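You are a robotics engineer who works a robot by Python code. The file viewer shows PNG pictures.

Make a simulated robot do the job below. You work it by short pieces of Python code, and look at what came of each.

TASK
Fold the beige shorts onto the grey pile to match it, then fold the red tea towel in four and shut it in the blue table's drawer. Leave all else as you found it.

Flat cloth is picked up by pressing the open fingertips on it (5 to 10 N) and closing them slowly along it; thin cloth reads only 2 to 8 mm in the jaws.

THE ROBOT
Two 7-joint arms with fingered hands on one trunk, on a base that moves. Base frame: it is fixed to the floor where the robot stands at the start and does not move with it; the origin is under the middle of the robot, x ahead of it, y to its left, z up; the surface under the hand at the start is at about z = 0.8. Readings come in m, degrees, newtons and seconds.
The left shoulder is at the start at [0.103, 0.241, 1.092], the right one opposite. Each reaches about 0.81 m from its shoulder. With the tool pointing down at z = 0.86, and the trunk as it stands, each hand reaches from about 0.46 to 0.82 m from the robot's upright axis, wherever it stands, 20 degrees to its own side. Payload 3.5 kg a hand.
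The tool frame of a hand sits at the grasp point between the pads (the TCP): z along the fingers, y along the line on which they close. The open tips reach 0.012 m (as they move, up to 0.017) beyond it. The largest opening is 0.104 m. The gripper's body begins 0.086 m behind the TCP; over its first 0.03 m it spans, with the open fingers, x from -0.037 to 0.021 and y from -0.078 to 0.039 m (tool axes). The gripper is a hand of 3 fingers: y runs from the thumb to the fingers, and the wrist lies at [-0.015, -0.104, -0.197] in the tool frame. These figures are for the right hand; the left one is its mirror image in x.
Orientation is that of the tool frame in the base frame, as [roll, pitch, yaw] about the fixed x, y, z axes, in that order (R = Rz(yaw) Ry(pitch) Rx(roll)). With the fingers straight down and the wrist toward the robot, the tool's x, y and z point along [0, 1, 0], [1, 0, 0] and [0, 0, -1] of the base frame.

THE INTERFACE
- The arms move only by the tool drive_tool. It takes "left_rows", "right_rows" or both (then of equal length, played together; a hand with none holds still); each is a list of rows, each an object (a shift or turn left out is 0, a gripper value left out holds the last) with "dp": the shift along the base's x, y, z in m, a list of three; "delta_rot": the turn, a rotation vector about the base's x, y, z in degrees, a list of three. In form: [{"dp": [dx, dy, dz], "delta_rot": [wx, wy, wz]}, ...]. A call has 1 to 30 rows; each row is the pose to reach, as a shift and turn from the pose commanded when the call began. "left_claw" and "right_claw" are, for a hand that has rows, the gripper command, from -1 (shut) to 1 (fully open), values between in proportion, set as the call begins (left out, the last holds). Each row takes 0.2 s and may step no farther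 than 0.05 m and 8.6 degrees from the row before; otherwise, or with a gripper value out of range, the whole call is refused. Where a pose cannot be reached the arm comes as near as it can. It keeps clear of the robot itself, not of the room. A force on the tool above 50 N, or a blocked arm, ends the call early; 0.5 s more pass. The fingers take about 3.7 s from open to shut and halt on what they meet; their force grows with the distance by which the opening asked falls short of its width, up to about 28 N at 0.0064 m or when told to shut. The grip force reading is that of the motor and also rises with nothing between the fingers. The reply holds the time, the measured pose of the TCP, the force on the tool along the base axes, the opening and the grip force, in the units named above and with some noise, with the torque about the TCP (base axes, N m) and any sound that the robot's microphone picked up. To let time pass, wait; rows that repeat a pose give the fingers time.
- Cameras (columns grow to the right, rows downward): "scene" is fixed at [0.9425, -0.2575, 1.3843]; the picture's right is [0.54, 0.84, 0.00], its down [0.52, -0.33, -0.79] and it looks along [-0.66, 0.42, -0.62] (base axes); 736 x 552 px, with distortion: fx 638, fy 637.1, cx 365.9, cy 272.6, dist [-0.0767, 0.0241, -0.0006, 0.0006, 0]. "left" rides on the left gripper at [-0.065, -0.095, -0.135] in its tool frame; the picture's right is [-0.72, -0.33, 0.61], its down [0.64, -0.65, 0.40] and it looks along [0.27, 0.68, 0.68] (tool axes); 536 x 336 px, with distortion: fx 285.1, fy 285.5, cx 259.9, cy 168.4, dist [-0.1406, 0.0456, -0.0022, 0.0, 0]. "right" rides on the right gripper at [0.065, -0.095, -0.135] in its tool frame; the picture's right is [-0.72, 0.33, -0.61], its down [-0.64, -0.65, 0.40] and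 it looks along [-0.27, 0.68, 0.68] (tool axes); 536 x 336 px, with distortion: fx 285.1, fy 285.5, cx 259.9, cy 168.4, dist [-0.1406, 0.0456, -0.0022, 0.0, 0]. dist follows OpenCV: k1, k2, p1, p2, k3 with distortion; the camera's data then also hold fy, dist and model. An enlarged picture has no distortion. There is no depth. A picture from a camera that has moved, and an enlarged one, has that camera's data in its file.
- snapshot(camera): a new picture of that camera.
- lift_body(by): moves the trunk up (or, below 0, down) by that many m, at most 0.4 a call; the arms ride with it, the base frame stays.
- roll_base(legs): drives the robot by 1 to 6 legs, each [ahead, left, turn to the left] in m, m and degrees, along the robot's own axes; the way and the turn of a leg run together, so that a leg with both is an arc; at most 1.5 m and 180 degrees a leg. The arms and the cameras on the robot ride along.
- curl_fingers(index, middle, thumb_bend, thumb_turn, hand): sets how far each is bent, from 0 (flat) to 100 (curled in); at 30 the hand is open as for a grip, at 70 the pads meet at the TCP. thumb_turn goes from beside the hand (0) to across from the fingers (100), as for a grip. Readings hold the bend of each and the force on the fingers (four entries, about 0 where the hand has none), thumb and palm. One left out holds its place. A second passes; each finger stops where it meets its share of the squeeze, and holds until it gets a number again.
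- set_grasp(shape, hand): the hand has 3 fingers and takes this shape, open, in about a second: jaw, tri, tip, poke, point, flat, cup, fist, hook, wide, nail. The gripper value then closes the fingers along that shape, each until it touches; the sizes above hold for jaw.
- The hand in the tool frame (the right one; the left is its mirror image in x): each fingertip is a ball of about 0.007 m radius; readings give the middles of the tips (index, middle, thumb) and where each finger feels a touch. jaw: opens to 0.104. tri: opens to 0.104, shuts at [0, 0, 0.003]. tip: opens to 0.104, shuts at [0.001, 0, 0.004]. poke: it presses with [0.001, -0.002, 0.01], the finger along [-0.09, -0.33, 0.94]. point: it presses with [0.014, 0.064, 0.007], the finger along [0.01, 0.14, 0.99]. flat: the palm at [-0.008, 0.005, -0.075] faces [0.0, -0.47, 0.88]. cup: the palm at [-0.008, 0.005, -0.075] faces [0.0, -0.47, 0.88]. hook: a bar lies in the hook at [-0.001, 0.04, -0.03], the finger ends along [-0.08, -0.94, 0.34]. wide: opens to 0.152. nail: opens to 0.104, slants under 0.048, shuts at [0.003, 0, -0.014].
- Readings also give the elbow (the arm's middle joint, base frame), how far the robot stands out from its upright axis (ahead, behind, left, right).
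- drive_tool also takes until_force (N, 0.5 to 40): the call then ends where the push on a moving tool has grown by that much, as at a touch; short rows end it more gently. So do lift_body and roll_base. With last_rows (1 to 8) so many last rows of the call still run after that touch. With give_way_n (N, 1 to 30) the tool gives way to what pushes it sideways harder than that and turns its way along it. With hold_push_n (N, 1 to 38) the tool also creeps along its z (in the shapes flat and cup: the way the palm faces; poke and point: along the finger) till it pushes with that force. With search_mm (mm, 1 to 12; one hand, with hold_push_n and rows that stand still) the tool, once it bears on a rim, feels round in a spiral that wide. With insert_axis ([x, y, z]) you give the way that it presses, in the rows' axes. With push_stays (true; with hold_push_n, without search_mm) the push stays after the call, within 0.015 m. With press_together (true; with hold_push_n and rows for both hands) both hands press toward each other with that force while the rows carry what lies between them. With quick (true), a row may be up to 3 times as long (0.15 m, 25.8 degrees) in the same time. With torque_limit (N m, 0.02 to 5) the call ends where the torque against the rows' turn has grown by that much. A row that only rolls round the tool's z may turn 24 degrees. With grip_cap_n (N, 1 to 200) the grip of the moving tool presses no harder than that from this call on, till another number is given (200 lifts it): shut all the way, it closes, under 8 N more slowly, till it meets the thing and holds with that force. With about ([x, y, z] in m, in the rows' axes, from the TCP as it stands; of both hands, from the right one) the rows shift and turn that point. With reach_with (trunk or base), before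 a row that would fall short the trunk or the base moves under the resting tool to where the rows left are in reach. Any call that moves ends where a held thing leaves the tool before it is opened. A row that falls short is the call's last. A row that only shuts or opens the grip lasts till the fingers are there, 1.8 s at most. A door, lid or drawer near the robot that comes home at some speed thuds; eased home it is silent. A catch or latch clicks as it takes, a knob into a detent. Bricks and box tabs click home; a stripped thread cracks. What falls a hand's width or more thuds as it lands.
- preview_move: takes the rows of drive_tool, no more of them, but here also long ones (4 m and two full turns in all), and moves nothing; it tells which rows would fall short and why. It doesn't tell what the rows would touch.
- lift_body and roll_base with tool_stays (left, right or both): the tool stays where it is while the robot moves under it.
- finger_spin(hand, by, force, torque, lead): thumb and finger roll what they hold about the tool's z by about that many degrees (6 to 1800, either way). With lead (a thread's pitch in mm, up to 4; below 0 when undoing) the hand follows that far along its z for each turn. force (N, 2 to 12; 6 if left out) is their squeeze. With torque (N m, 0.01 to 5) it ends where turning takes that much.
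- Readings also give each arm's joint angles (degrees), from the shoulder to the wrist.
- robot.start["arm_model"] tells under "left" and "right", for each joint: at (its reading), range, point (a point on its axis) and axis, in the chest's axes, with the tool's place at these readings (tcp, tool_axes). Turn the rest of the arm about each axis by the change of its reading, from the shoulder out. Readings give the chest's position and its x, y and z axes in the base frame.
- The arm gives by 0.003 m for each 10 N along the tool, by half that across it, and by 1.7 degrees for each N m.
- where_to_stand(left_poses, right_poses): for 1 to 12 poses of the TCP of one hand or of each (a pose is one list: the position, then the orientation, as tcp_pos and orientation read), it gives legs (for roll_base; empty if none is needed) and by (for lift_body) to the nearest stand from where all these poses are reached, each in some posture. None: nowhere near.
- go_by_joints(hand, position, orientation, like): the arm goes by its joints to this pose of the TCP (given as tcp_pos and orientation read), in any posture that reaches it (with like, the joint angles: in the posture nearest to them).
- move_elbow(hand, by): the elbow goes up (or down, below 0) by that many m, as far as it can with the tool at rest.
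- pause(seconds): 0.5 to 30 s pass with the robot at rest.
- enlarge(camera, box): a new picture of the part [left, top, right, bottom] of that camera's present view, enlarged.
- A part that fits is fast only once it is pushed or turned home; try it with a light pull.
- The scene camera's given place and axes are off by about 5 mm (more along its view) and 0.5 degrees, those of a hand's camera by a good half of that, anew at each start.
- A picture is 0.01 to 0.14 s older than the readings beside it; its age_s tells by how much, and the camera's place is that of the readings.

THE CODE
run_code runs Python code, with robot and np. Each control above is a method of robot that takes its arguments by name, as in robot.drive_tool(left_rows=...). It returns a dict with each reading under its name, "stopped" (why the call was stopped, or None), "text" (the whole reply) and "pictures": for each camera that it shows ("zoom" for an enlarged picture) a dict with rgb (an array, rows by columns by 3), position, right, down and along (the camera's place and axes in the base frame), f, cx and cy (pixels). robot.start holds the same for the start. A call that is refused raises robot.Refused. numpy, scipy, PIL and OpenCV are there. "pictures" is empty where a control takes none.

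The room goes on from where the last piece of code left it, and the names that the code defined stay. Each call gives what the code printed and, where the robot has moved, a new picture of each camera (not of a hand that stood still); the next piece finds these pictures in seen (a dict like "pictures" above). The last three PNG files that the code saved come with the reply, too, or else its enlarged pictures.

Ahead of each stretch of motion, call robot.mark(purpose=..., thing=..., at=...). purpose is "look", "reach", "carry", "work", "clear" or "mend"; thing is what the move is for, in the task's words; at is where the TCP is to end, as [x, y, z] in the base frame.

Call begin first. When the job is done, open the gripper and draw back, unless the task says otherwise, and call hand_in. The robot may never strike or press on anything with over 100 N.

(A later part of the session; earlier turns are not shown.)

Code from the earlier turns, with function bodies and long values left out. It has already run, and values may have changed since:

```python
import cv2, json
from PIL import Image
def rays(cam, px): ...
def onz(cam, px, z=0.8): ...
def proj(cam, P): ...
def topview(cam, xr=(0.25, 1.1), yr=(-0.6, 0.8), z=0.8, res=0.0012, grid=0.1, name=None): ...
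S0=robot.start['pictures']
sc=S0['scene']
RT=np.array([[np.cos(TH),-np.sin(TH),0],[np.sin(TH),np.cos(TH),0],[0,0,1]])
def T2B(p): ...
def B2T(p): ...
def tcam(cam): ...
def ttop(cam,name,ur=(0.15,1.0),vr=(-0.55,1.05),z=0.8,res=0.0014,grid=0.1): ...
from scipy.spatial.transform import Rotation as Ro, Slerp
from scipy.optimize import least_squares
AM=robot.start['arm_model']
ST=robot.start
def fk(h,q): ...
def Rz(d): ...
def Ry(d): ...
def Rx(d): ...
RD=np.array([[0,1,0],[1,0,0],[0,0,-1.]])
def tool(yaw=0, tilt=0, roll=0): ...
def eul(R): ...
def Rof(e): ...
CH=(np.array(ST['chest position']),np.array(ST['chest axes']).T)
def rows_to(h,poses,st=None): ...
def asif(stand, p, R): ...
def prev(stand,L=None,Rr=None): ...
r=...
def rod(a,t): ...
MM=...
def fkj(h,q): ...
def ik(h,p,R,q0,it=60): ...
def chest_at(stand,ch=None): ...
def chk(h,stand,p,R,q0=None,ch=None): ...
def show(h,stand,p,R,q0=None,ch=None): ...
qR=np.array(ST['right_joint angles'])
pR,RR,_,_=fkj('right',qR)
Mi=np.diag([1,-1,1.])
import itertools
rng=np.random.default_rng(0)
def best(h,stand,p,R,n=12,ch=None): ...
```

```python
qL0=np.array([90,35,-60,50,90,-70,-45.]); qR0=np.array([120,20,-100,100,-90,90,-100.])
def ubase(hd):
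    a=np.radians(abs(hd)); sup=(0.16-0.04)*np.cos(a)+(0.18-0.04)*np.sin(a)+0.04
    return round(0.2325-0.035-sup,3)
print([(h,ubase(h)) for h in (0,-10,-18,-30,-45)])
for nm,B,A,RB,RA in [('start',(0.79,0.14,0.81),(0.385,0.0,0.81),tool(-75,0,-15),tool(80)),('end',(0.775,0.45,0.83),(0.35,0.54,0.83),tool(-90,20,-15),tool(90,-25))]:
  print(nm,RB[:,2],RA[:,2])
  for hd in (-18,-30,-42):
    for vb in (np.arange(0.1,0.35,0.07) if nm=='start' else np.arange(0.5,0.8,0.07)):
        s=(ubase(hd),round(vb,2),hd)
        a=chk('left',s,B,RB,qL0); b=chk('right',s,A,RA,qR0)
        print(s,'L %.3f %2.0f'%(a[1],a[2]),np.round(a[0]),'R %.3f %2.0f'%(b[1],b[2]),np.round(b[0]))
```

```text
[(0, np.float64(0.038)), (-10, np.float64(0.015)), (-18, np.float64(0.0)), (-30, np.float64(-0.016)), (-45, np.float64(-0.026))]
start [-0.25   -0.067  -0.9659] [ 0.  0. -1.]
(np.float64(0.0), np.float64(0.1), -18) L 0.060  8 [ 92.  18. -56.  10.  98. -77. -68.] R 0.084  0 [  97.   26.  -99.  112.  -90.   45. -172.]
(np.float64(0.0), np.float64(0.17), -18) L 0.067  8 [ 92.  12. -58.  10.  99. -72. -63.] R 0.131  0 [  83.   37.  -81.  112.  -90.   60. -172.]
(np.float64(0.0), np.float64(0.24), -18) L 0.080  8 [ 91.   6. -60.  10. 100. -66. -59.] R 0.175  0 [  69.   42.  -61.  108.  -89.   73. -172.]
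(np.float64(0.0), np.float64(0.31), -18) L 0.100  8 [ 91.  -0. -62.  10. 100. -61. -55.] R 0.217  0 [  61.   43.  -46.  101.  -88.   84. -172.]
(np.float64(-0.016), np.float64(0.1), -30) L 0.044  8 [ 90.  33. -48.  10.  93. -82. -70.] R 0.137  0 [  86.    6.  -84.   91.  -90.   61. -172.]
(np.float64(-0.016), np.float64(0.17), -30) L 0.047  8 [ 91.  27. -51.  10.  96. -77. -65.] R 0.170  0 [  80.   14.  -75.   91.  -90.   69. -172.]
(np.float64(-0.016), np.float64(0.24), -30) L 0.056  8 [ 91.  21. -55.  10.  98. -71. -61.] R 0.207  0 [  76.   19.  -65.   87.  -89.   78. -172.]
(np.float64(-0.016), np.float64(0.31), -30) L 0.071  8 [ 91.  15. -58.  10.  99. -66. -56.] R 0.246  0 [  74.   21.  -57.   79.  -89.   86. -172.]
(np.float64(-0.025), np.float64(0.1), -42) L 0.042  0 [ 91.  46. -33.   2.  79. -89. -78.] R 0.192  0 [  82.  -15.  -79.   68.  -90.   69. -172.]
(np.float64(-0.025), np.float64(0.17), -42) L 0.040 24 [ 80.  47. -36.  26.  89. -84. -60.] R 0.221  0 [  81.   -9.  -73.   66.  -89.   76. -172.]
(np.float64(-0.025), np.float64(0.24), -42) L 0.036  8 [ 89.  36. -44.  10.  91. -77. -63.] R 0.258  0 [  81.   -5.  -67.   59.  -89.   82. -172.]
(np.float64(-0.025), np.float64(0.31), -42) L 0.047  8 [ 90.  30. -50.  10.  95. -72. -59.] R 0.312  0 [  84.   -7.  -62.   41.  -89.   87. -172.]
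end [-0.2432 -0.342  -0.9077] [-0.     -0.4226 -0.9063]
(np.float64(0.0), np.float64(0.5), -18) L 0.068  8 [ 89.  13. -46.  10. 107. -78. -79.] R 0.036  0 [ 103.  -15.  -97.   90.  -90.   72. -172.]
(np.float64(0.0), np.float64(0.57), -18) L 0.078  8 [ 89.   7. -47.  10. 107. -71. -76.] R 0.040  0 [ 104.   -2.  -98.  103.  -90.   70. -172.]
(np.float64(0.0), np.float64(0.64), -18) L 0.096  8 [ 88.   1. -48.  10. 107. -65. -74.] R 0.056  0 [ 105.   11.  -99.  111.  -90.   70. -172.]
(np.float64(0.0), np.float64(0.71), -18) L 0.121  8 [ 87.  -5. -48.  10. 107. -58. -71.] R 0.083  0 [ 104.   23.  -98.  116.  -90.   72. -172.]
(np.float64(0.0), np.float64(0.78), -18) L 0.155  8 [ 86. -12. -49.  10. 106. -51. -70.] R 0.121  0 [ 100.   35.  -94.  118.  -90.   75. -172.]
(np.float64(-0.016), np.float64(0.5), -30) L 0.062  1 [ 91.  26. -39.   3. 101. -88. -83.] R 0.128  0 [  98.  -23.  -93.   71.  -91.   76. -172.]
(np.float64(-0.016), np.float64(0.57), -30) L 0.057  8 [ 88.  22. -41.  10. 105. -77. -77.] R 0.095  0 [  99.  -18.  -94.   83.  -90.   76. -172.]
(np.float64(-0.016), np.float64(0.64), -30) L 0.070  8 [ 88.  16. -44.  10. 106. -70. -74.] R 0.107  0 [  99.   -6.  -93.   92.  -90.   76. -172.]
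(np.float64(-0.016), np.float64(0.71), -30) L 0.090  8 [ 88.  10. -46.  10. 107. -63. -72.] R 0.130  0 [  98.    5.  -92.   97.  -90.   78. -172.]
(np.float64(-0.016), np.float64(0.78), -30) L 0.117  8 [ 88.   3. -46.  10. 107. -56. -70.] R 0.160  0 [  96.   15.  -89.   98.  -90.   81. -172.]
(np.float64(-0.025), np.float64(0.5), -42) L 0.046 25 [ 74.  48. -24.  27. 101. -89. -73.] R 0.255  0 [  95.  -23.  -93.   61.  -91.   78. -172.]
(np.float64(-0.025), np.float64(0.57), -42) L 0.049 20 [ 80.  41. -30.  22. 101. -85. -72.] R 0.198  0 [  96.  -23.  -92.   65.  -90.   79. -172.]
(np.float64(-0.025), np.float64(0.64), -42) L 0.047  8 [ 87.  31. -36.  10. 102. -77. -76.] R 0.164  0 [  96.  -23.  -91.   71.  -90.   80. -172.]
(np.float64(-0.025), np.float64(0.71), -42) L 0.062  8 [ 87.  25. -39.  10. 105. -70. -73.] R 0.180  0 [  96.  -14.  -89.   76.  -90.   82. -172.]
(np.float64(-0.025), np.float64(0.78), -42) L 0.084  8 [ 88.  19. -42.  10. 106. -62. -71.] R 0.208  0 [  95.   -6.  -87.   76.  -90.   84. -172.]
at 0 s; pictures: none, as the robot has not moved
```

```python
qR0=np.array([100,20,-80,100,90,-80,0.])
for nm,B,A,RB,RA in [('start',(0.79,0.14,0.81),(0.385,0.0,0.81),tool(-75,0,15),tool(80)),('end',(0.775,0.45,0.83),(0.35,0.54,0.83),tool(-90,10,20),tool(90,-15))]:
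  print(nm,RB[:,2],RA[:,2])
  for hd in (-10,-18,-30):
    for vb in (np.arange(0.03,0.35,0.07) if nm=='start' else np.arange(0.43,0.75,0.07)):
        s=(float(ubase(hd)),float(round(vb,2)),hd)
        a=chk('left',s,B,RB,qL0); b=chk('right',s,A,RA,qR0)
        print(s,'L %.3f %2.0f'%(a[1],a[2]),np.round(a[0]),'R %.3f %2.0f'%(b[1],b[2]),np.round(b[0]))
```

```text
start [ 0.25    0.067  -0.9659] [ 0.  0. -1.]
(0.015, 0.03, -10) L 0.000 26 [ 86.  19. -53.  28.  84. -62. -74.] R 0.000 24 [ 79.  26. -82. 120.  69. -61.   1.]
(0.015, 0.1, -10) L 0.000 12 [ 91.   6. -53.  14.  83. -58. -75.] R 0.000 20 [ 77.  39. -78. 124.  76. -60.  -9.]
(0.015, 0.17, -10) L 0.020 23 [ 89.   5. -65.  25.  85. -52. -61.] R 0.000 19 [ 74.  52. -74. 125.  85. -59. -23.]
(0.015, 0.24, -10) L 0.045 23 [ 89.   0. -75.  28.  88. -46. -52.] R 0.000 22 [ 72.  63. -70. 122.  96. -60. -39.]
(0.015, 0.31, -10) L 0.071 19 [ 90.  -4. -85.  30.  91. -38. -43.] R 0.000 28 [ 70.  71. -67. 116. 106. -62. -55.]
(0.0, 0.03, -18) L 0.000 40 [ 81.  35. -52.  42.  86. -62. -68.] R 0.000 36 [ 80.  14. -82. 108.  74. -61.  -9.]
(0.0, 0.1, -18) L 0.000 37 [ 83.  27. -55.  39.  82. -59. -62.] R 0.000 32 [ 79.  26. -79. 112.  80. -62. -18.]
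(0.0, 0.17, -18) L 0.000 24 [ 88.  14. -56.  26.  80. -56. -63.] R 0.000 31 [ 78.  37. -75. 113.  88. -63. -29.]
(0.0, 0.24, -18) L 0.022 20 [ 90.   7. -65.  22.  84. -51. -57.] R 0.000 33 [ 76.  46. -72. 111.  95. -65. -42.]
(0.0, 0.31, -18) L 0.058 20 [ 89.   1. -73.  22.  85. -46. -49.] R 0.000 39 [ 75.  53. -68. 105. 103. -69. -55.]
(-0.016, 0.03, -30) L 0.000 52 [ 71.  56. -47.  54.  92. -60. -65.] R 0.000 20 [ 82.  -3. -83.  89.  82. -62. -23.]
(-0.016, 0.1, -30) L 0.000 53 [ 75.  49. -52.  55.  86. -58. -57.] R 0.000 30 [ 81.   7. -80.  93.  86. -65. -30.]
(-0.016, 0.17, -30) L 0.000 48 [ 79.  40. -55.  50.  81. -56. -51.] R 0.000 39 [ 81.  16. -77.  94.  91. -68. -39.]
(-0.016, 0.24, -30) L 0.000 37 [ 84.  29. -57.  39.  78. -54. -50.] R 0.000 44 [ 80.  24. -74.  92.  96. -71. -49.]
(-0.016, 0.31, -30) L 0.008 16 [ 90.  13. -60.  18.  80. -50. -56.] R 0.000 40 [ 81.  29. -71.  86. 101. -75. -60.]
end [ 0.3368 -0.1736 -0.9254] [-0.     -0.2588 -0.9659]
(0.015, 0.43, -10) L 0.000 18 [ 87.  10. -44.  20.  91. -65. -97.] R 0.000 12 [ 93. -11. -90.  96.  77. -71.   7.]
(0.015, 0.5, -10) L 0.012  0 [  93.   -3.  -46.    2.   93.  -60. -102.] R 0.000 25 [ 93.   2. -90. 109.  78. -71.   7.]
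(0.015, 0.57, -10) L 0.037  0 [ 93. -10. -50.   2.  95. -55. -97.] R 0.000 24 [ 93.  16. -89. 120.  79. -71.   4.]
(0.015, 0.64, -10) L 0.073  0 [ 91. -17. -54.   2.  95. -49. -92.] R 0.000 17 [ 91.  30. -87. 127.  81. -72.  -4.]
(0.015, 0.71, -10) L 0.122  0 [ 88. -23. -57.   2.  94. -44. -88.] R 0.000 14 [ 88.  44. -83. 130.  85. -73. -15.]
(0.0, 0.43, -18) L 0.000 37 [ 80.  27. -43.  39.  92. -65. -87.] R 0.000  2 [ 92. -21. -90.  84.  80. -71.  -4.]
(0.0, 0.5, -18) L 0.000 29 [ 84.  17. -45.  31.  89. -61. -86.] R 0.000 16 [ 93.  -7. -90.  97.  81. -71.  -4.]
(0.0, 0.57, -18) L 0.011 18 [ 88.   7. -48.  20.  89. -56. -87.] R 0.000 29 [ 93.   6. -89. 108.  82. -71.  -7.]
(0.0, 0.64, -18) L 0.045 22 [ 87.   2. -57.  24.  91. -50. -79.] R 0.000 29 [ 92.  19. -87. 115.  85. -72. -13.]
(0.0, 0.71, -18) L 0.089 19 [ 85.  -4. -62.  23.  91. -44. -73.] R 0.000 26 [ 91.  31. -85. 118.  88. -73. -22.]
(-0.016, 0.43, -30) L 0.000 51 [ 69.  48. -38.  54.  97. -64. -83.] R 0.120  0 [ 90. -23. -89.  68.  83. -73. -18.]
(-0.016, 0.5, -30) L 0.000 49 [ 74.  41. -42.  51.  93. -60. -78.] R 0.000  0 [ 92. -23. -89.  79.  85. -72. -19.]
(-0.016, 0.57, -30) L 0.000 41 [ 79.  31. -45.  43.  88. -57. -76.] R 0.000 13 [ 92. -10. -89.  90.  87. -73. -21.]
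(-0.016, 0.64, -30) L 0.000 15 [ 88.  14. -43.  17.  87. -55. -86.] R 0.000 24 [ 93.   1. -88.  97.  89. -74. -26.]
(-0.016, 0.71, -30) L 0.037  2 [ 92.   3. -52.   4.  96. -49. -89.] R 0.000 35 [ 92.  12. -86. 100.  92. -75. -34.]
at 0 s; pictures: none, as the robot has not moved
```

```python
za=robot.enlarge(camera='scene', box=[310,190,510,370])['pictures']['zoom']
zb=robot.enlarge(camera='scene', box=[576,230,736,420])['pictures']['zoom']
ttop(sc,'a.png',ur=(0.25,0.88),vr=(-0.12,0.65),z=0.803,res=0.0007,grid=0.05)
ttop(za,'b.png',ur=(0.3,0.48),vr=(-0.1,0.12),z=0.803,res=0.0003,grid=0.02)
ttop(zb,'c.png',ur=(0.68,0.86),vr=(0.02,0.32),z=0.803,res=0.0004,grid=0.02)
```

```text
at 0 s; pictures: a.png, b.png, c.png
```

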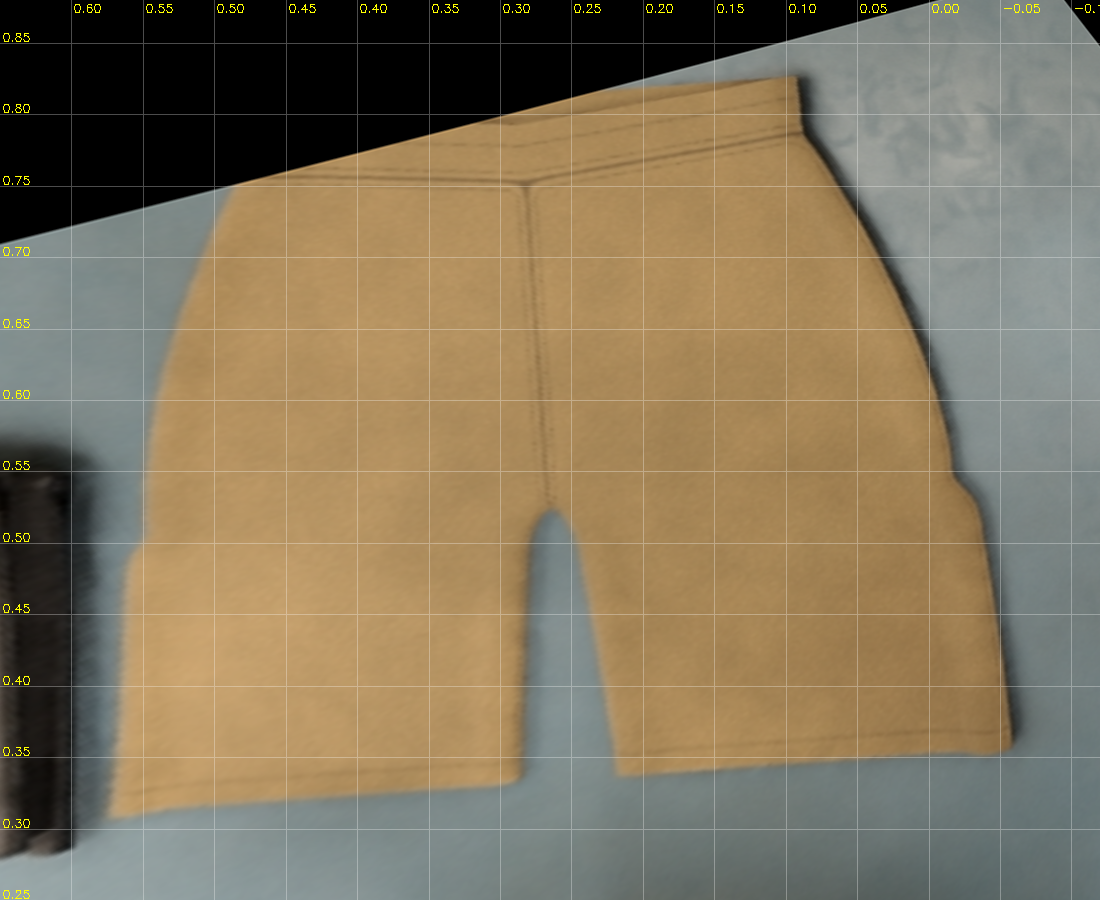

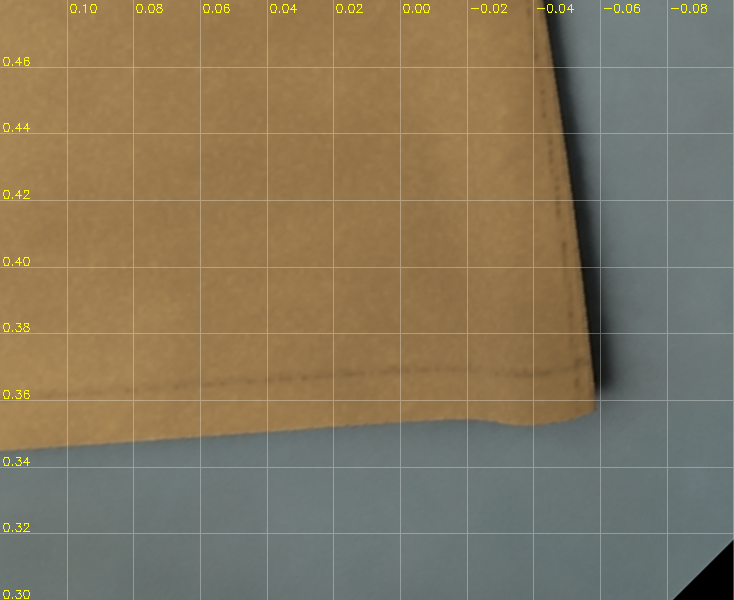

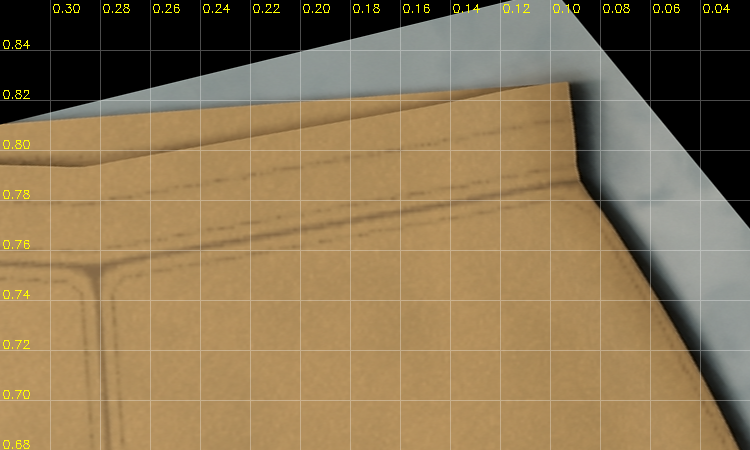

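```python
def upd(r):
    global ST,CH
    if 'left_tcp_pos' in r:
        ST={**ST,**{k:v for k,v in r.items() if k!='pictures'}}
        x,y,hd=ST['robot x, y, heading']; Q=Rz(-hd)
        CH=(Q@(np.array(ST['chest position'])-np.array([x,y,0])),Q@np.array(ST['chest axes']).T)
    return r
def stand():
    x,y,hd=ST['robot x, y, heading']; p=B2T([x,y,0]); return (float(round(p[0],4)),float(round(p[1],4)),float(round(hd-18.2,2)))
def cur(h): return B2T(ST[h+'_tcp_pos']), RT.T@Rof(ST[h+'_orientation'])
def rep(r=None,hs=('left','right')):
    if r is not None and r.get('stopped'): print('STOPPED',r['stopped'])
    if r is not None:
        ex={k:v for k,v in r.items() if k not in robot.start and k!='pictures'}
        if ex: print(ex)
    print('t',ST['t'],'stand',stand(),'chest',np.round(CH[0],3))
    for h in hs:
        p,R=cur(h)
        print(' ',h,p,'y',np.round(R[:,1],2),'z',np.round(R[:,2],2),'F',np.round(B2T(ST[h+'_force']),1),'open',ST[h+'_opening'],'gf',ST[h+'_grasp_force'],'q',np.round(ST[h+'_joint angles']).astype(int).tolist())
def tips(h):
    p,R=cur(h); return p+np.array(ST[h+'_fingertips'])@R.T
def claw(w): return float(np.clip(w/0.052-1,-1,1))
def leg_to(s,frm=None):
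    s0=frm or stand(); d=Rz(-s0[2])@np.array([s[0]-s0[0],s[1]-s0[1],0]); t=s[2]-s0[2]
    a=np.radians(t)
    if abs(a)>1e-4:   # the leg is a twist: way and turn run together
        V=np.array([[np.sin(a),-(1-np.cos(a))],[1-np.cos(a),np.sin(a)]])/a
        d2=np.linalg.solve(V,d[:2])
    else: d2=d[:2]
    return [float(d2[0]),float(d2[1]),float(t)]
from scipy.interpolate import PchipInterpolator
def interp(start,wps,ts,s):
    P=np.array([start[0]]+[w[0] for w in wps],float)
    Rs=Ro.from_matrix([start[1]]+[w[1] for w in wps])
    pp=PchipInterpolator(ts,P)(s) if len(P)>2 else P[0]+(P[1]-P[0])*s[:,None]
    return list(zip(pp,Slerp(ts,Rs)(np.clip(s,0,1)).as_matrix()))
def plan(L=None,R=None,step=0.03,rstep=6.5,n=None,ease=True,nmin=2,st0=None):
    W={h:w for h,w in (('left',L),('right',R)) if w}
    S={h:(st0[h] if st0 else cur(h)) for h in W}
    k=len(next(iter(W.values()))); seg=np.zeros(k)
    for h,w in W.items():
        assert len(w)==k
        a=[S[h]]+list(w)
        for i in range(k):
            seg[i]=max(seg[i],np.linalg.norm(np.array(a[i+1][0])-np.array(a[i][0]))/step,np.degrees(Ro.from_matrix(a[i+1][1]@a[i][1].T).magnitude())/rstep,1e-3)
    ts=np.r_[0,np.cumsum(seg)]/seg.sum()
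    N=n or max(nmin,int(np.ceil(seg.sum()))+(2 if ease else 0))
    while True:
        if ease and N>=5:
            v=np.ones(N); v[0]=0.45; v[1]=0.85; v[-2]=0.75; v[-1]=0.35
        else: v=np.ones(N)
        s=np.cumsum(v)/v.sum(); s[-1]=1
        out={h:interp(S[h],W[h],ts,s) for h in W}
        ok=True
        for h in out:
            a=[S[h]]+out[h]
            for i in range(N):
                if np.linalg.norm(a[i+1][0]-a[i][0])>0.048 or np.degrees(Ro.from_matrix(a[i+1][1]@a[i][1].T).magnitude())>8.3: ok=False
        if ok: return out
        N+=1
def mkrows(out): return {h+'_rows':rows_to(h,[(T2B(p),RT@R) for p,R in v]) for h,v in out.items()}
def run(out,lw=None,rw=None,hold=0,**kw):
    out={h:list(v)+[v[-1]]*hold for h,v in out.items()}
    if lw is not None: kw['left_claw']=claw(lw)
    if rw is not None: kw['right_claw']=claw(rw)
    N=len(next(iter(out.values()))); nc=int(np.ceil(N/30)); m=int(np.ceil(N/nc))
    for i in range(0,N,m):
        r=upd(robot.drive_tool(**mkrows({h:v[i:i+m] for h,v in out.items()}),**kw))
        if r['stopped']: break
    return r
def move(L=None,R=None,lw=None,rw=None,step=0.03,rstep=6.5,n=None,ease=True,hold=0,**kw):
    return run(plan(L,R,step,rstep,n,ease),lw,rw,hold,**kw)
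def pv(L=None,R=None,step=0.04):
    out=plan(L,R,step); N=len(next(iter(out.values())))
    if N>30:
        idx=np.round(np.linspace(0,N-1,30)).astype(int); out={h:[v[i] for i in idx] for h,v in out.items()}
    r=robot.preview_move(**mkrows(out)); print(N,'\n'.join(l for l in r['text'].split('\n') if 'fingertips at' not in l))
def mark(purpose,thing,p): robot.mark(purpose=purpose,thing=thing,at=[float(round(x,3)) for x in T2B(p)])
def gbj(h,p,R,like=None):
    kw=dict(hand=h,position=T2B(p).tolist(),orientation=eul(RT@R).tolist())
    if like is not None: kw['like']=[float(x) for x in like]
    return upd(robot.go_by_joints(**kw))
s1=(-0.003,0.14,-18.5); s2=(-0.008,0.47,-22)
qa=show('left',s1,(0.78,0.128,0.92),tool(-80,0,12),qL0); show('left',s1,(0.785,0.128,0.815),tool(-80,0,12),qa)
qb=show('right',s1,(0.385,-0.023,0.92),tool(90),qR0); show('right',s1,(0.385,-0.023,0.815),tool(90),qb)
show('left',s1,(0.785,0.16,0.88),tool(-80,0,12),qa); show('right',s1,(0.385,0.09,0.97),tool(90,-10),qb)
show('left',s2,(0.775,0.42,0.83),tool(-90,15,15),qa); show('right',s2,(0.35,0.52,0.83),tool(92,-25),qb)
print(leg_to(s1))
```

```text
l (-0.003, 0.14, -18.5) [0.78 0.13 0.92] err 0.000 mg 27 [ 98.  19. -56.  29.  84. -71. -62.] elb [0.47 0.32 1.08] wr [0.74 0.23 1.12]
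l (-0.003, 0.14, -18.5) [0.78 0.13 0.82] err 0.002 mg 9 [ 92.  12. -48.  11.  81. -62. -78.] elb [0.47 0.28 1.05] wr [0.74 0.23 1.01]
r (-0.003, 0.14, -18.5) [ 0.38 -0.02  0.92] err 0.000 mg 35 [ 91.  32. -71. 109. 105. -74. -34.] elb [ 0.23 -0.34  1.05] wr [ 0.4  -0.13  1.12]
r (-0.003, 0.14, -18.5) [ 0.38 -0.02  0.82] err 0.000 mg 37 [ 79.  32. -74. 107.  94. -68. -41.] elb [ 0.21 -0.33  0.99] wr [ 0.4  -0.13  1.01]
l (-0.003, 0.14, -18.5) [0.78 0.16 0.88] err 0.000 mg 28 [ 93.  22. -51.  30.  83. -70. -67.] elb [0.47 0.33 1.06] wr [0.74 0.26 1.08]
r (-0.003, 0.14, -18.5) [0.38 0.09 0.97] err 0.000 mg 31 [107.   8. -77. 100. 104. -77. -16.] elb [ 0.3  -0.23  1.12] wr [0.4  0.02 1.18]
l (-0.008, 0.47, -22) [0.78 0.42 0.83] err 0.001 mg 9 [ 89.  17. -34.  11.  90. -68. -99.] elb [0.47 0.61 1.04] wr [0.75 0.57 0.99]
r (-0.008, 0.47, -22) [0.35 0.52 0.83] err 0.000 mg 1 [ 96. -22. -92.  82.  85. -78. -11.] elb [0.3  0.24 1.06] wr [0.37 0.51 1.05]
[-0.048374239814339345, 0.13165402736864829, 0.0]
at 0 s; pictures: none, as the robot has not moved
```

```python
s1=(-0.004,0.15,-18.5); s2=(-0.010,0.49,-23)
qa=show('left',s1,(0.745,0.105,0.91),tool(-70,0,12),qL0); show('left',s1,(0.75,0.105,0.815),tool(-70,0,12),qa)
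qb=show('right',s1,(0.385,-0.023,0.91),tool(90),qR0); show('right',s1,(0.385,-0.023,0.815),tool(90),qb)
show('left',s1,(0.74,0.15,0.88),tool(-75,0,12),qa); show('right',s1,(0.375,0.11,0.98),tool(90,-10),qb)
show('left',s2,(0.723,0.436,0.83),tool(-90,15,12),qa); show('right',s2,(0.35,0.52,0.83),tool(90,-15),qb)
```

```text
l (-0.004, 0.15, -18.5) [0.74 0.1  0.91] err 0.000 mg 50 [ 93.  27. -64.  57.  77. -65. -31.] elb [0.47 0.37 1.05] wr [0.68 0.19 1.11]
l (-0.004, 0.15, -18.5) [0.75 0.1  0.82] err 0.000 mg 47 [ 83.  24. -61.  52.  74. -56. -37.] elb [0.46 0.35 1.01] wr [0.69 0.19 1.01]
r (-0.004, 0.15, -18.5) [ 0.38 -0.02  0.91] err 0.000 mg 35 [ 90.  34. -71. 109. 105. -74. -36.] elb [ 0.22 -0.33  1.04] wr [ 0.4  -0.13  1.11]
r (-0.004, 0.15, -18.5) [ 0.38 -0.02  0.82] err 0.000 mg 37 [ 78.  34. -74. 107.  95. -69. -42.] elb [ 0.2  -0.32  0.99] wr [ 0.4  -0.13  1.01]
l (-0.004, 0.15, -18.5) [0.74 0.15 0.88] err 0.000 mg 50 [ 87.  34. -60.  62.  81. -65. -40.] elb [0.46 0.4  1.03] wr [0.69 0.24 1.08]
r (-0.004, 0.15, -18.5) [0.38 0.11 0.98] err 0.000 mg 30 [109.   7. -77. 101. 104. -77. -13.] elb [ 0.3  -0.22  1.13] wr [0.39 0.04 1.19]
l (-0.01, 0.49, -23) [0.72 0.44 0.83] err 0.000 mg 52 [ 73.  33. -43.  55.  95. -63. -72.] elb [0.46 0.72 0.98] wr [0.7  0.59 0.99]
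r (-0.01, 0.49, -23) [0.35 0.52 0.83] err 0.000 mg 11 [ 93. -12. -89.  91.  83. -72. -11.] elb [0.29 0.2  1.04] wr [0.37 0.47 1.05]
at 0 s; pictures: none, as the robot has not moved
```

```python
s1=(-0.012,0.18,-18.5)
PB=np.array([0.75,0.105,0.815]); RB=tool(-70,0,12); PA=np.array([0.385,-0.023,0.815]); RA=tool(90)
qa=show('left',s1,PB+[0,0,0.1],RB,qL0); show('left',s1,PB,RB,qa)
mark('reach','beige shorts',PB)
r=upd(robot.roll_base(legs=[leg_to(s1)])); rep(r)
if not r['stopped']:
    r=gbj('left',PB+[-0.005,0,0.1],RB,qa); rep(r)
```

```text
l (-0.012, 0.18, -18.5) [0.75 0.1  0.91] err 0.000 mg 42 [ 96.  19. -63.  45.  77. -64. -35.] elb [0.46 0.35 1.07] wr [0.69 0.19 1.11]
l (-0.012, 0.18, -18.5) [0.75 0.1  0.82] err 0.000 mg 39 [ 86.  17. -60.  41.  74. -55. -40.] elb [0.45 0.34 1.01] wr [0.69 0.19 1.01]
t 1.8 stand (-0.016, 0.1799, -18.0) chest [0.084 0.    1.096]
  left [0.4818 0.4734 1.0468] y [ 0.95 -0.32 -0.  ] z [-0.  0. -1.] F [ 0.1 -0.3  0.6] open 0.1036 gf 0.0 q [-17, 78, 75, 127, 90, -98, 25]
  right [0.3882 0.1106 1.0516] y [ 0.95 -0.32 -0.  ] z [-0.  0. -1.] F [-0.3 -0.1  0.2] open 0.1036 gf 0.2 q [135, 3, -84, 110, -93, 97, -74]
t 6.0 stand (-0.016, 0.1804, -18.0) chest [0.084 0.    1.096]
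  left [0.7456 0.1055 0.9147] y [ 0.34 -0.94 -0.  ] z [ 0.19  0.07 -0.98] F [-0.4 -0.3  0.4] open 0.1036 gf 0.0 q [97, 19, -65, 45, 79, -64, -35]
  right [0.3883 0.1109 1.0513] y [ 0.95 -0.32 -0.  ] z [-0.  0. -1.] F [ 0.4  0.2 -0.2] open 0.1036 gf 0.0 q [135, 3, -84, 110, -93, 97, -74]
at 6 s; pictures: scene, right, left
```

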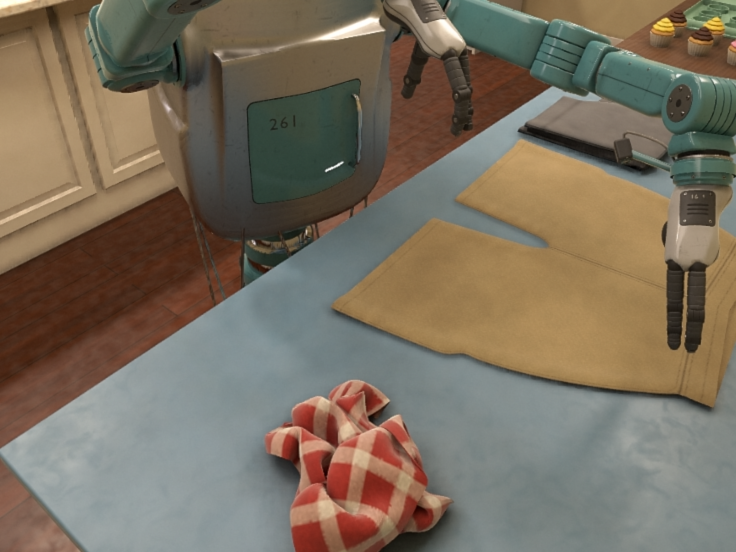

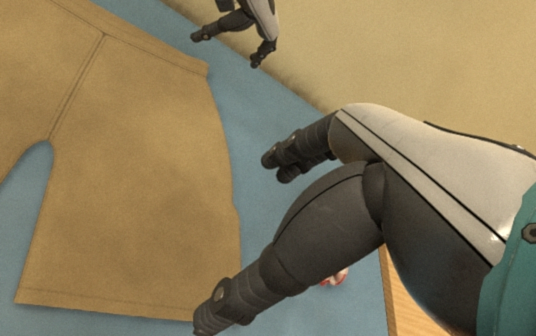

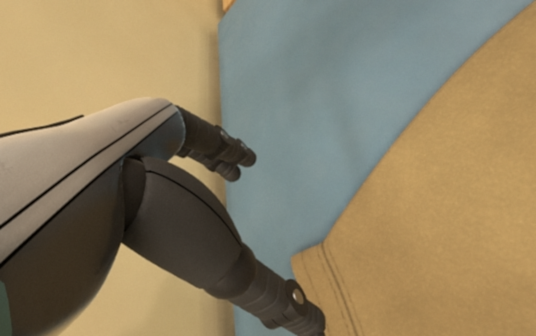

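```python
S1=dict(seen)
qb=show('right',stand(),PA+[0,0,0.11],RA,qR0)
c,Q=chest_at(stand()); q0=np.array(ST['right_joint angles'])
for s in np.linspace(0,1,9):
    p,R,P,A=fkj('right',q0+(qb-q0)*s); print(round(s,2),Q@p+c,Q@P[5]+c)
print((fkj('left',np.array(ST['left_joint angles']))[2]@Q.T+c)[[1,3,5]])
mark('reach','beige shorts',PA)
try:
    r=gbj('right',PA+[0,0,0.11],RA,qb); rep(r)
except robot.Refused as e: print('REFUSED',e)
```

```text
r (-0.016, 0.1804, -18.0) [ 0.38 -0.02  0.92] err 0.000 mg 37 [ 92.  36. -69. 106. 109. -78. -41.] elb [ 0.2  -0.31  1.05] wr [ 0.4  -0.13  1.12]
0.0 [0.3884 0.1108 1.0513] [0.2846 0.1295 1.2485]
0.12 [0.3074 0.1882 1.0418] [0.3064 0.1015 1.2481]
0.25 [0.2654 0.2496 1.1227] [0.3277 0.0714 1.2427]
0.38 [0.3094 0.2602 1.2326] [0.3475 0.0397 1.2324]
0.5 [0.4224 0.2118 1.2867] [0.3651 0.0069 1.2175]
0.62 [0.5344 0.1299 1.2384] [ 0.3797 -0.0266  1.1984]
0.75 [0.5726 0.0536 1.1128] [ 0.3907 -0.0604  1.1757]
0.88 [0.5112 0.0058 0.9852] [ 0.3976 -0.0942  1.15  ]
1.0 [ 0.385 -0.023  0.925] [ 0.4001 -0.1274  1.1223]
[[0.1579 0.3767 1.0912]
 [0.4592 0.3536 1.0685]
 [0.6855 0.1944 1.1108]]
t 11.0 stand (-0.016, 0.1804, -18.0) chest [0.084 0.    1.096]
  left [0.745  0.1056 0.9149] y [ 0.34 -0.94 -0.  ] z [ 0.19  0.07 -0.98] F [-0.5 -0.5  1. ] open 0.1036 gf 0.1 q [97, 19, -65, 45, 79, -64, -34]
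  right [ 0.3848 -0.0225  0.9253] y [-0.    1.    0.01] z [ 0.    0.01 -1.  ] F [ 0.5 -0.2 -0.5] open 0.1036 gf 0.1 q [93, 37, -70, 106, 109, -76, -41]
at 11 s; pictures: scene, right
```

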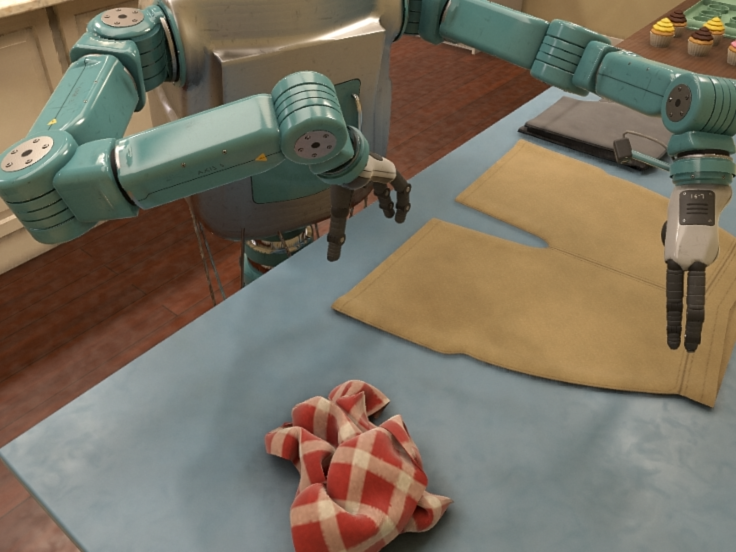

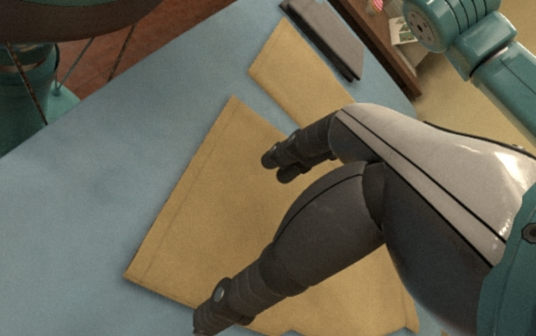

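```python
def tri(obs):
    A=np.zeros((3,3)); b=np.zeros(3)
    L=[]
    for cam,px in obs:
        d=rays(cam,px)[0]; d/=np.linalg.norm(d); M=np.eye(3)-np.outer(d,d); A+=M; b+=M@np.array(cam['position']); L.append((M,np.array(cam['position'])))
    p=np.linalg.solve(A,b)
    return B2T(p),[round(float(np.linalg.norm(M@(p-c))),4) for M,c in L]
def zoom(camname,pts,half=40,name=None,marks=None):
    cam=robot.snapshot(camera=camname)['pictures'][camname]
    uv=proj(cam,T2B(np.atleast_2d(pts))).mean(0); H,W=cam['rgb'].shape[:2]
    hx=half; hy=half*H/W
    l=int(np.clip(uv[0]-hx,0,W-2*hx)); t=int(np.clip(uv[1]-hy,0,H-2*hy))
    z=robot.enlarge(camera=camname,box=[l,t,int(l+2*hx),int(t+2*hy)])['pictures']['zoom']
    if name:
        im=z['rgb'].copy()
        if marks is not None:
            for m in proj(z,T2B(np.atleast_2d(marks))):
                if np.isfinite(m).all(): cv2.drawMarker(im,(int(round(m[0])),int(round(m[1]))),(0,255,0),cv2.MARKER_CROSS,10,1)
        Image.fromarray(im).save(name)
    return z
z1=zoom('scene',tips('right'),70,'a.png',tips('right'))
z2=zoom('scene',tips('left')[:2],70,'b.png',tips('left'))
S2=dict(seen)
print('hem',tri([(S2['right'],(123,275)),(S0['right'],(117,314)),(sc,(331,307))]))
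print('hem inner',tri([(S2['right'],(233,95)),(S1['right'],(15,302)),(sc,(434,218))]))
print('waist',tri([(S1['left'],(291,257)),(S0['left'],(304,85)),(S0['right'],(125,17)),(S1['right'],(207,64)),(sc,(713,407))]))
for c,p in [(S2['right'],(123,275)),(S1['left'],(291,257)),(S1['left'],(323,242))]: print(B2T(onz(c,p,0.806)))
```

```text
hem (array([ 0.3571, -0.06  ,  0.8049]), [0.001, 0.0019, 0.0019])
hem inner (array([0.3348, 0.2219, 0.7996]), [0.0012, 0.0024, 0.0021])
waist (array([0.8291, 0.0984, 0.8031]), [0.0008, 0.002, 0.0027, 0.0017, 0.0039])
[[ 0.3562 -0.0595  0.806 ]]
[[0.8267 0.1001 0.806 ]]
[[0.7834 0.0967 0.806 ]]
at 11 s; pictures: a.png, b.png
```

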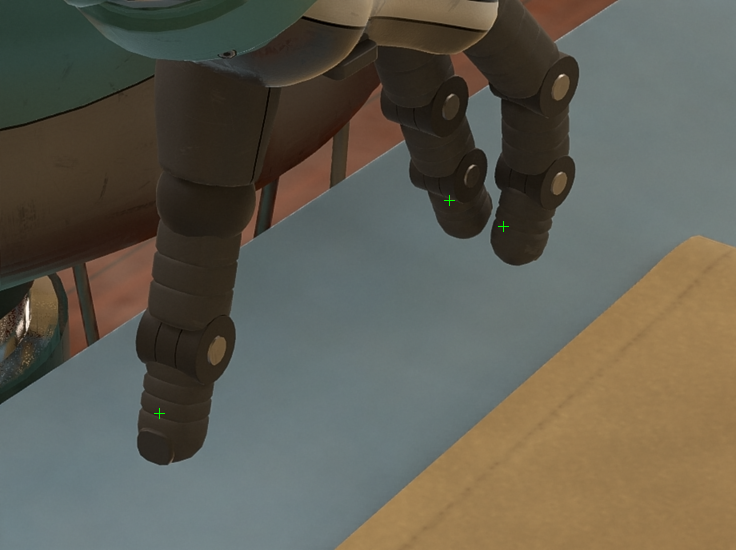

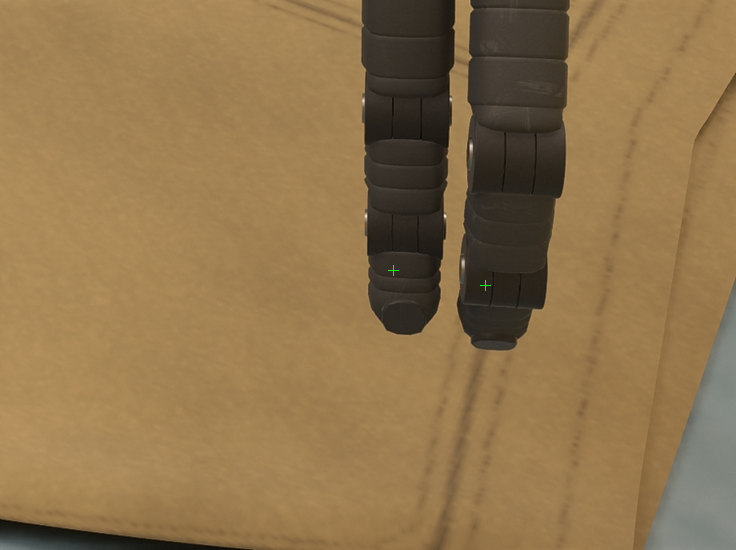

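```python
CAL=[(z1,T2B(tips('right')),np.array([[464,212],[519,237],[173,431.]])),(z2,T2B(tips('left')[:2]),np.array([[404,300],[494,314.]]))]
XS=np.zeros(6)
def fixs(cam,x=None):
    x=XS if x is None else x
    if np.linalg.norm(np.array(cam['position'])-sc['position'])>1e-6: return cam
    c=dict(cam); Q=Ro.from_rotvec(x[3:]).as_matrix()
    c['position']=np.array(cam['position'])+x[:3]
    for k in ('right','down','along'): c[k]=Q@np.array(cam[k])
    return c
def fit():
    global XS
    def res(x):
        o=[x[:3]/0.006,x[3:]/np.radians(0.5)]
        for cam,P,uv in CAL: o.append(((proj(fixs(cam,x),P)-uv)/cam['f']/0.0015).ravel())
        return np.concatenate(o)
    s=least_squares(res,np.zeros(6)); XS=s.x; print(XS[:3],np.degrees(XS[3:]),np.round(s.fun[6:],1))
fit()
def P(cam,px,z=0.803): return B2T(onz(fixs(cam),px,z))
def ttop(cam,name,ur=(0.15,1.0),vr=(-0.55,1.05),z=0.8,res=0.0014,grid=0.1):
    topview(tcam(fixs(cam)),xr=ur,yr=vr,z=z,res=res,grid=grid,name=name)
print('hem',tri([(S2['right'],(123,275)),(S0['right'],(117,314)),(fixs(sc),(331,307))]))
print('hem inner',tri([(S2['right'],(233,95)),(S1['right'],(15,302)),(fixs(sc),(434,218))]))
print('hem inner L',tri([(S2['right'],(248,70)),(fixs(sc),(455,200))]))
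print('hem outer L',tri([(S2['right'],(284,15)),(fixs(sc),(521,139))]))
print('waist',tri([(S1['left'],(291,257)),(S0['left'],(304,85)),(S0['right'],(125,17)),(S1['right'],(207,64)),(fixs(sc),(713,407))]))
print('seam',tri([(S0['left'],(274,180)),(S1['right'],(104,34)),(fixs(sc),(699,300))]))
print('crotch',tri([(S0['left'],(383,251)),(S1['right'],(49,141)),(fixs(sc),(550,246))]))
print(P(sc,[[0,451],[576,72]],0.8))
ttop(sc,'a.png',ur=(0.2,0.88),vr=(-0.12,0.95),z=0.803,res=0.0009,grid=0.05)
```

```text
[-0.0023  0.0004  0.0041] [ 0.1467 -0.1928  0.3823] [-0.1  0.5 -0.3  0.7  0.  -0.9 -0.1 -0.3  0.3 -0. ]
hem (array([ 0.356 , -0.0606,  0.8083]), [0.0005, 0.0004, 0.0003])
hem inner (array([0.3335, 0.22  , 0.803 ]), [0.0014, 0.0009, 0.0007])
hem inner L (array([0.3274, 0.2916, 0.804 ]), [0.0016, 0.0016])
hem outer L (array([0.3045, 0.5669, 0.8089]), [0.0007, 0.0007])
waist (array([0.8249, 0.0994, 0.8071]), [0.0012, 0.0013, 0.0018, 0.0019, 0.0026])
seam (array([0.7457, 0.289 , 0.8039]), [0.0019, 0.001, 0.0017])
crotch (array([0.5173, 0.2714, 0.8024]), [0.0026, 0.0026, 0.0021])
[[ 0.2305 -0.4756  0.8   ]
 [ 0.2186  1.0161  0.8   ]]
at 11 s; pictures: a.png
```

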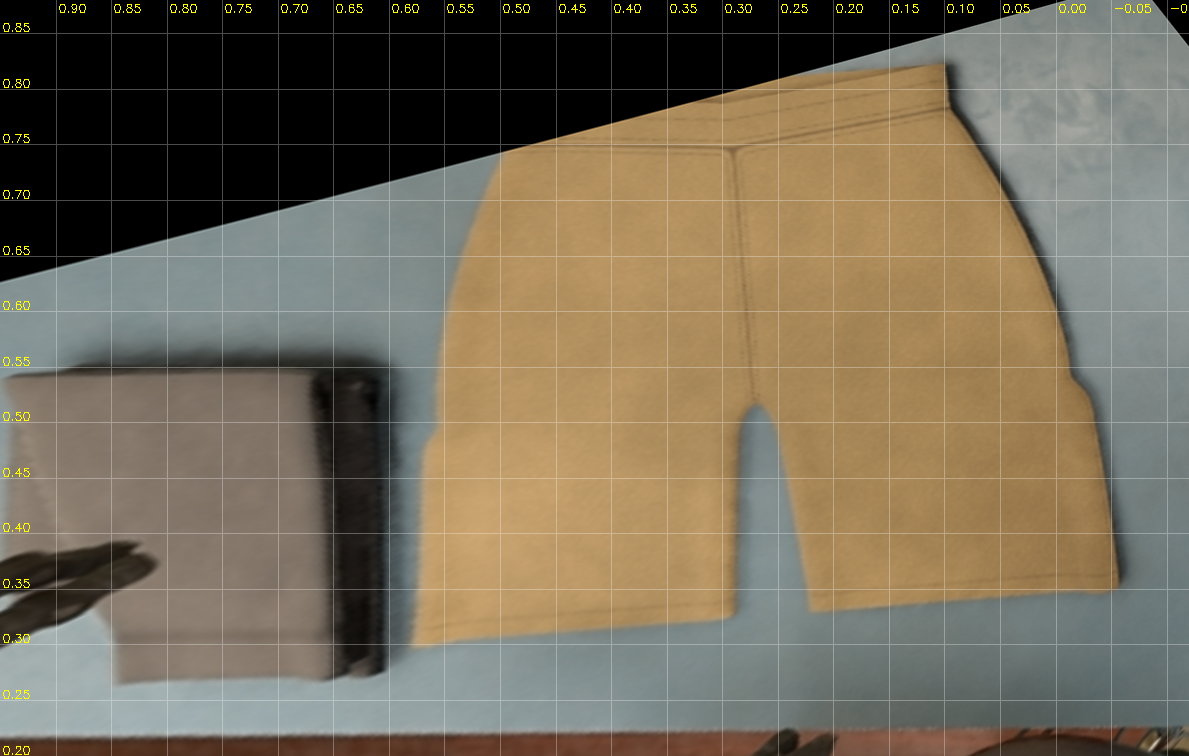

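```python
PB=np.array([0.749,0.113,0.826]); PA=np.array([0.385,-0.023,0.826])
mark('reach','beige shorts',PA-[0,0,0.01])
r=move(L=[(PB,RB)],R=[(PA,RA)],lw=0.046,rw=0.046,n=10); rep(r)
print(tips('left'),tips('right'))
def still(n): return [{'dp':[0,0,0]}]*n
r=upd(robot.drive_tool(left_rows=still(6),right_rows=still(6),hold_push_n=6)); rep(r)
print(tips('left'),tips('right'),ST['left_finger forces'],ST['right_finger forces'])
z1=zoom('scene',tips('right'),70,'a.png')
z2=zoom('scene',tips('left'),70,'b.png')
```

```text
{"left joints allow a turn about the tool's z of": [10.0, -110.0], "right joints allow a turn about the tool's z of": [180.0, -150.0]}
t 13.3 stand (-0.016, 0.1804, -18.0) chest [ 0.084 -0.     1.096]
  left [0.7487 0.1123 0.8263] y [ 0.34 -0.94 -0.  ] z [ 0.19  0.07 -0.98] F [-0.1  0.   0.6] open 0.0451 gf 0.0 q [88, 18, -64, 41, 77, -55, -40]
  right [ 0.3848 -0.0228  0.8257] y [-0.  1. -0.] z [-0. -0. -1.] F [-0.3 -0.1 -0.2] open 0.0444 gf 0.0 q [82, 37, -75, 104, 100, -70, -48]
[[0.7546 0.0824 0.8211]
 [0.7701 0.089  0.8243]
 [0.7394 0.1405 0.8236]] [[ 0.3792  0.0074  0.8215]
 [ 0.3957  0.0077  0.821 ]
 [ 0.3845 -0.0543  0.8228]]
{'left_mean force': [0.01, -0.23, 0.96], 'right_mean force': [0.18, -0.08, 1.74], "left joints allow a turn about the tool's z of": [0.0, -100.0], "right joints allow a turn about the tool's z of": [180.0, -150.0]}
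t 15.0 stand (-0.016, 0.1804, -18.0) chest [ 0.084 -0.     1.096]
  left [0.7513 0.1135 0.8139] y [ 0.34 -0.94  0.  ] z [ 0.2   0.07 -0.98] F [-0.2 -0.3  2.7] open 0.0451 gf 0.0 q [87, 17, -64, 38, 78, -54, -43]
  right [ 0.3846 -0.0225  0.8136] y [0. 1. 0.] z [-0.  0. -1.] F [ 0.3 -0.2  4.9] open 0.0459 gf 0.1 q [80, 37, -75, 104, 99, -69, -49]
[[0.7572 0.0836 0.8088]
 [0.7728 0.0902 0.812 ]
 [0.742  0.1417 0.8111]] [[ 0.379   0.0066  0.8094]
 [ 0.3955  0.0081  0.809 ]
 [ 0.3843 -0.054   0.8105]] [0.0, 0.1, 0.1, 0.0, 0.0, 0.0] [0.0, 0.0, 0.0, 0.0, 0.0, 0.0]
at 15 s; pictures: scene, right, left, a.png, b.png
```

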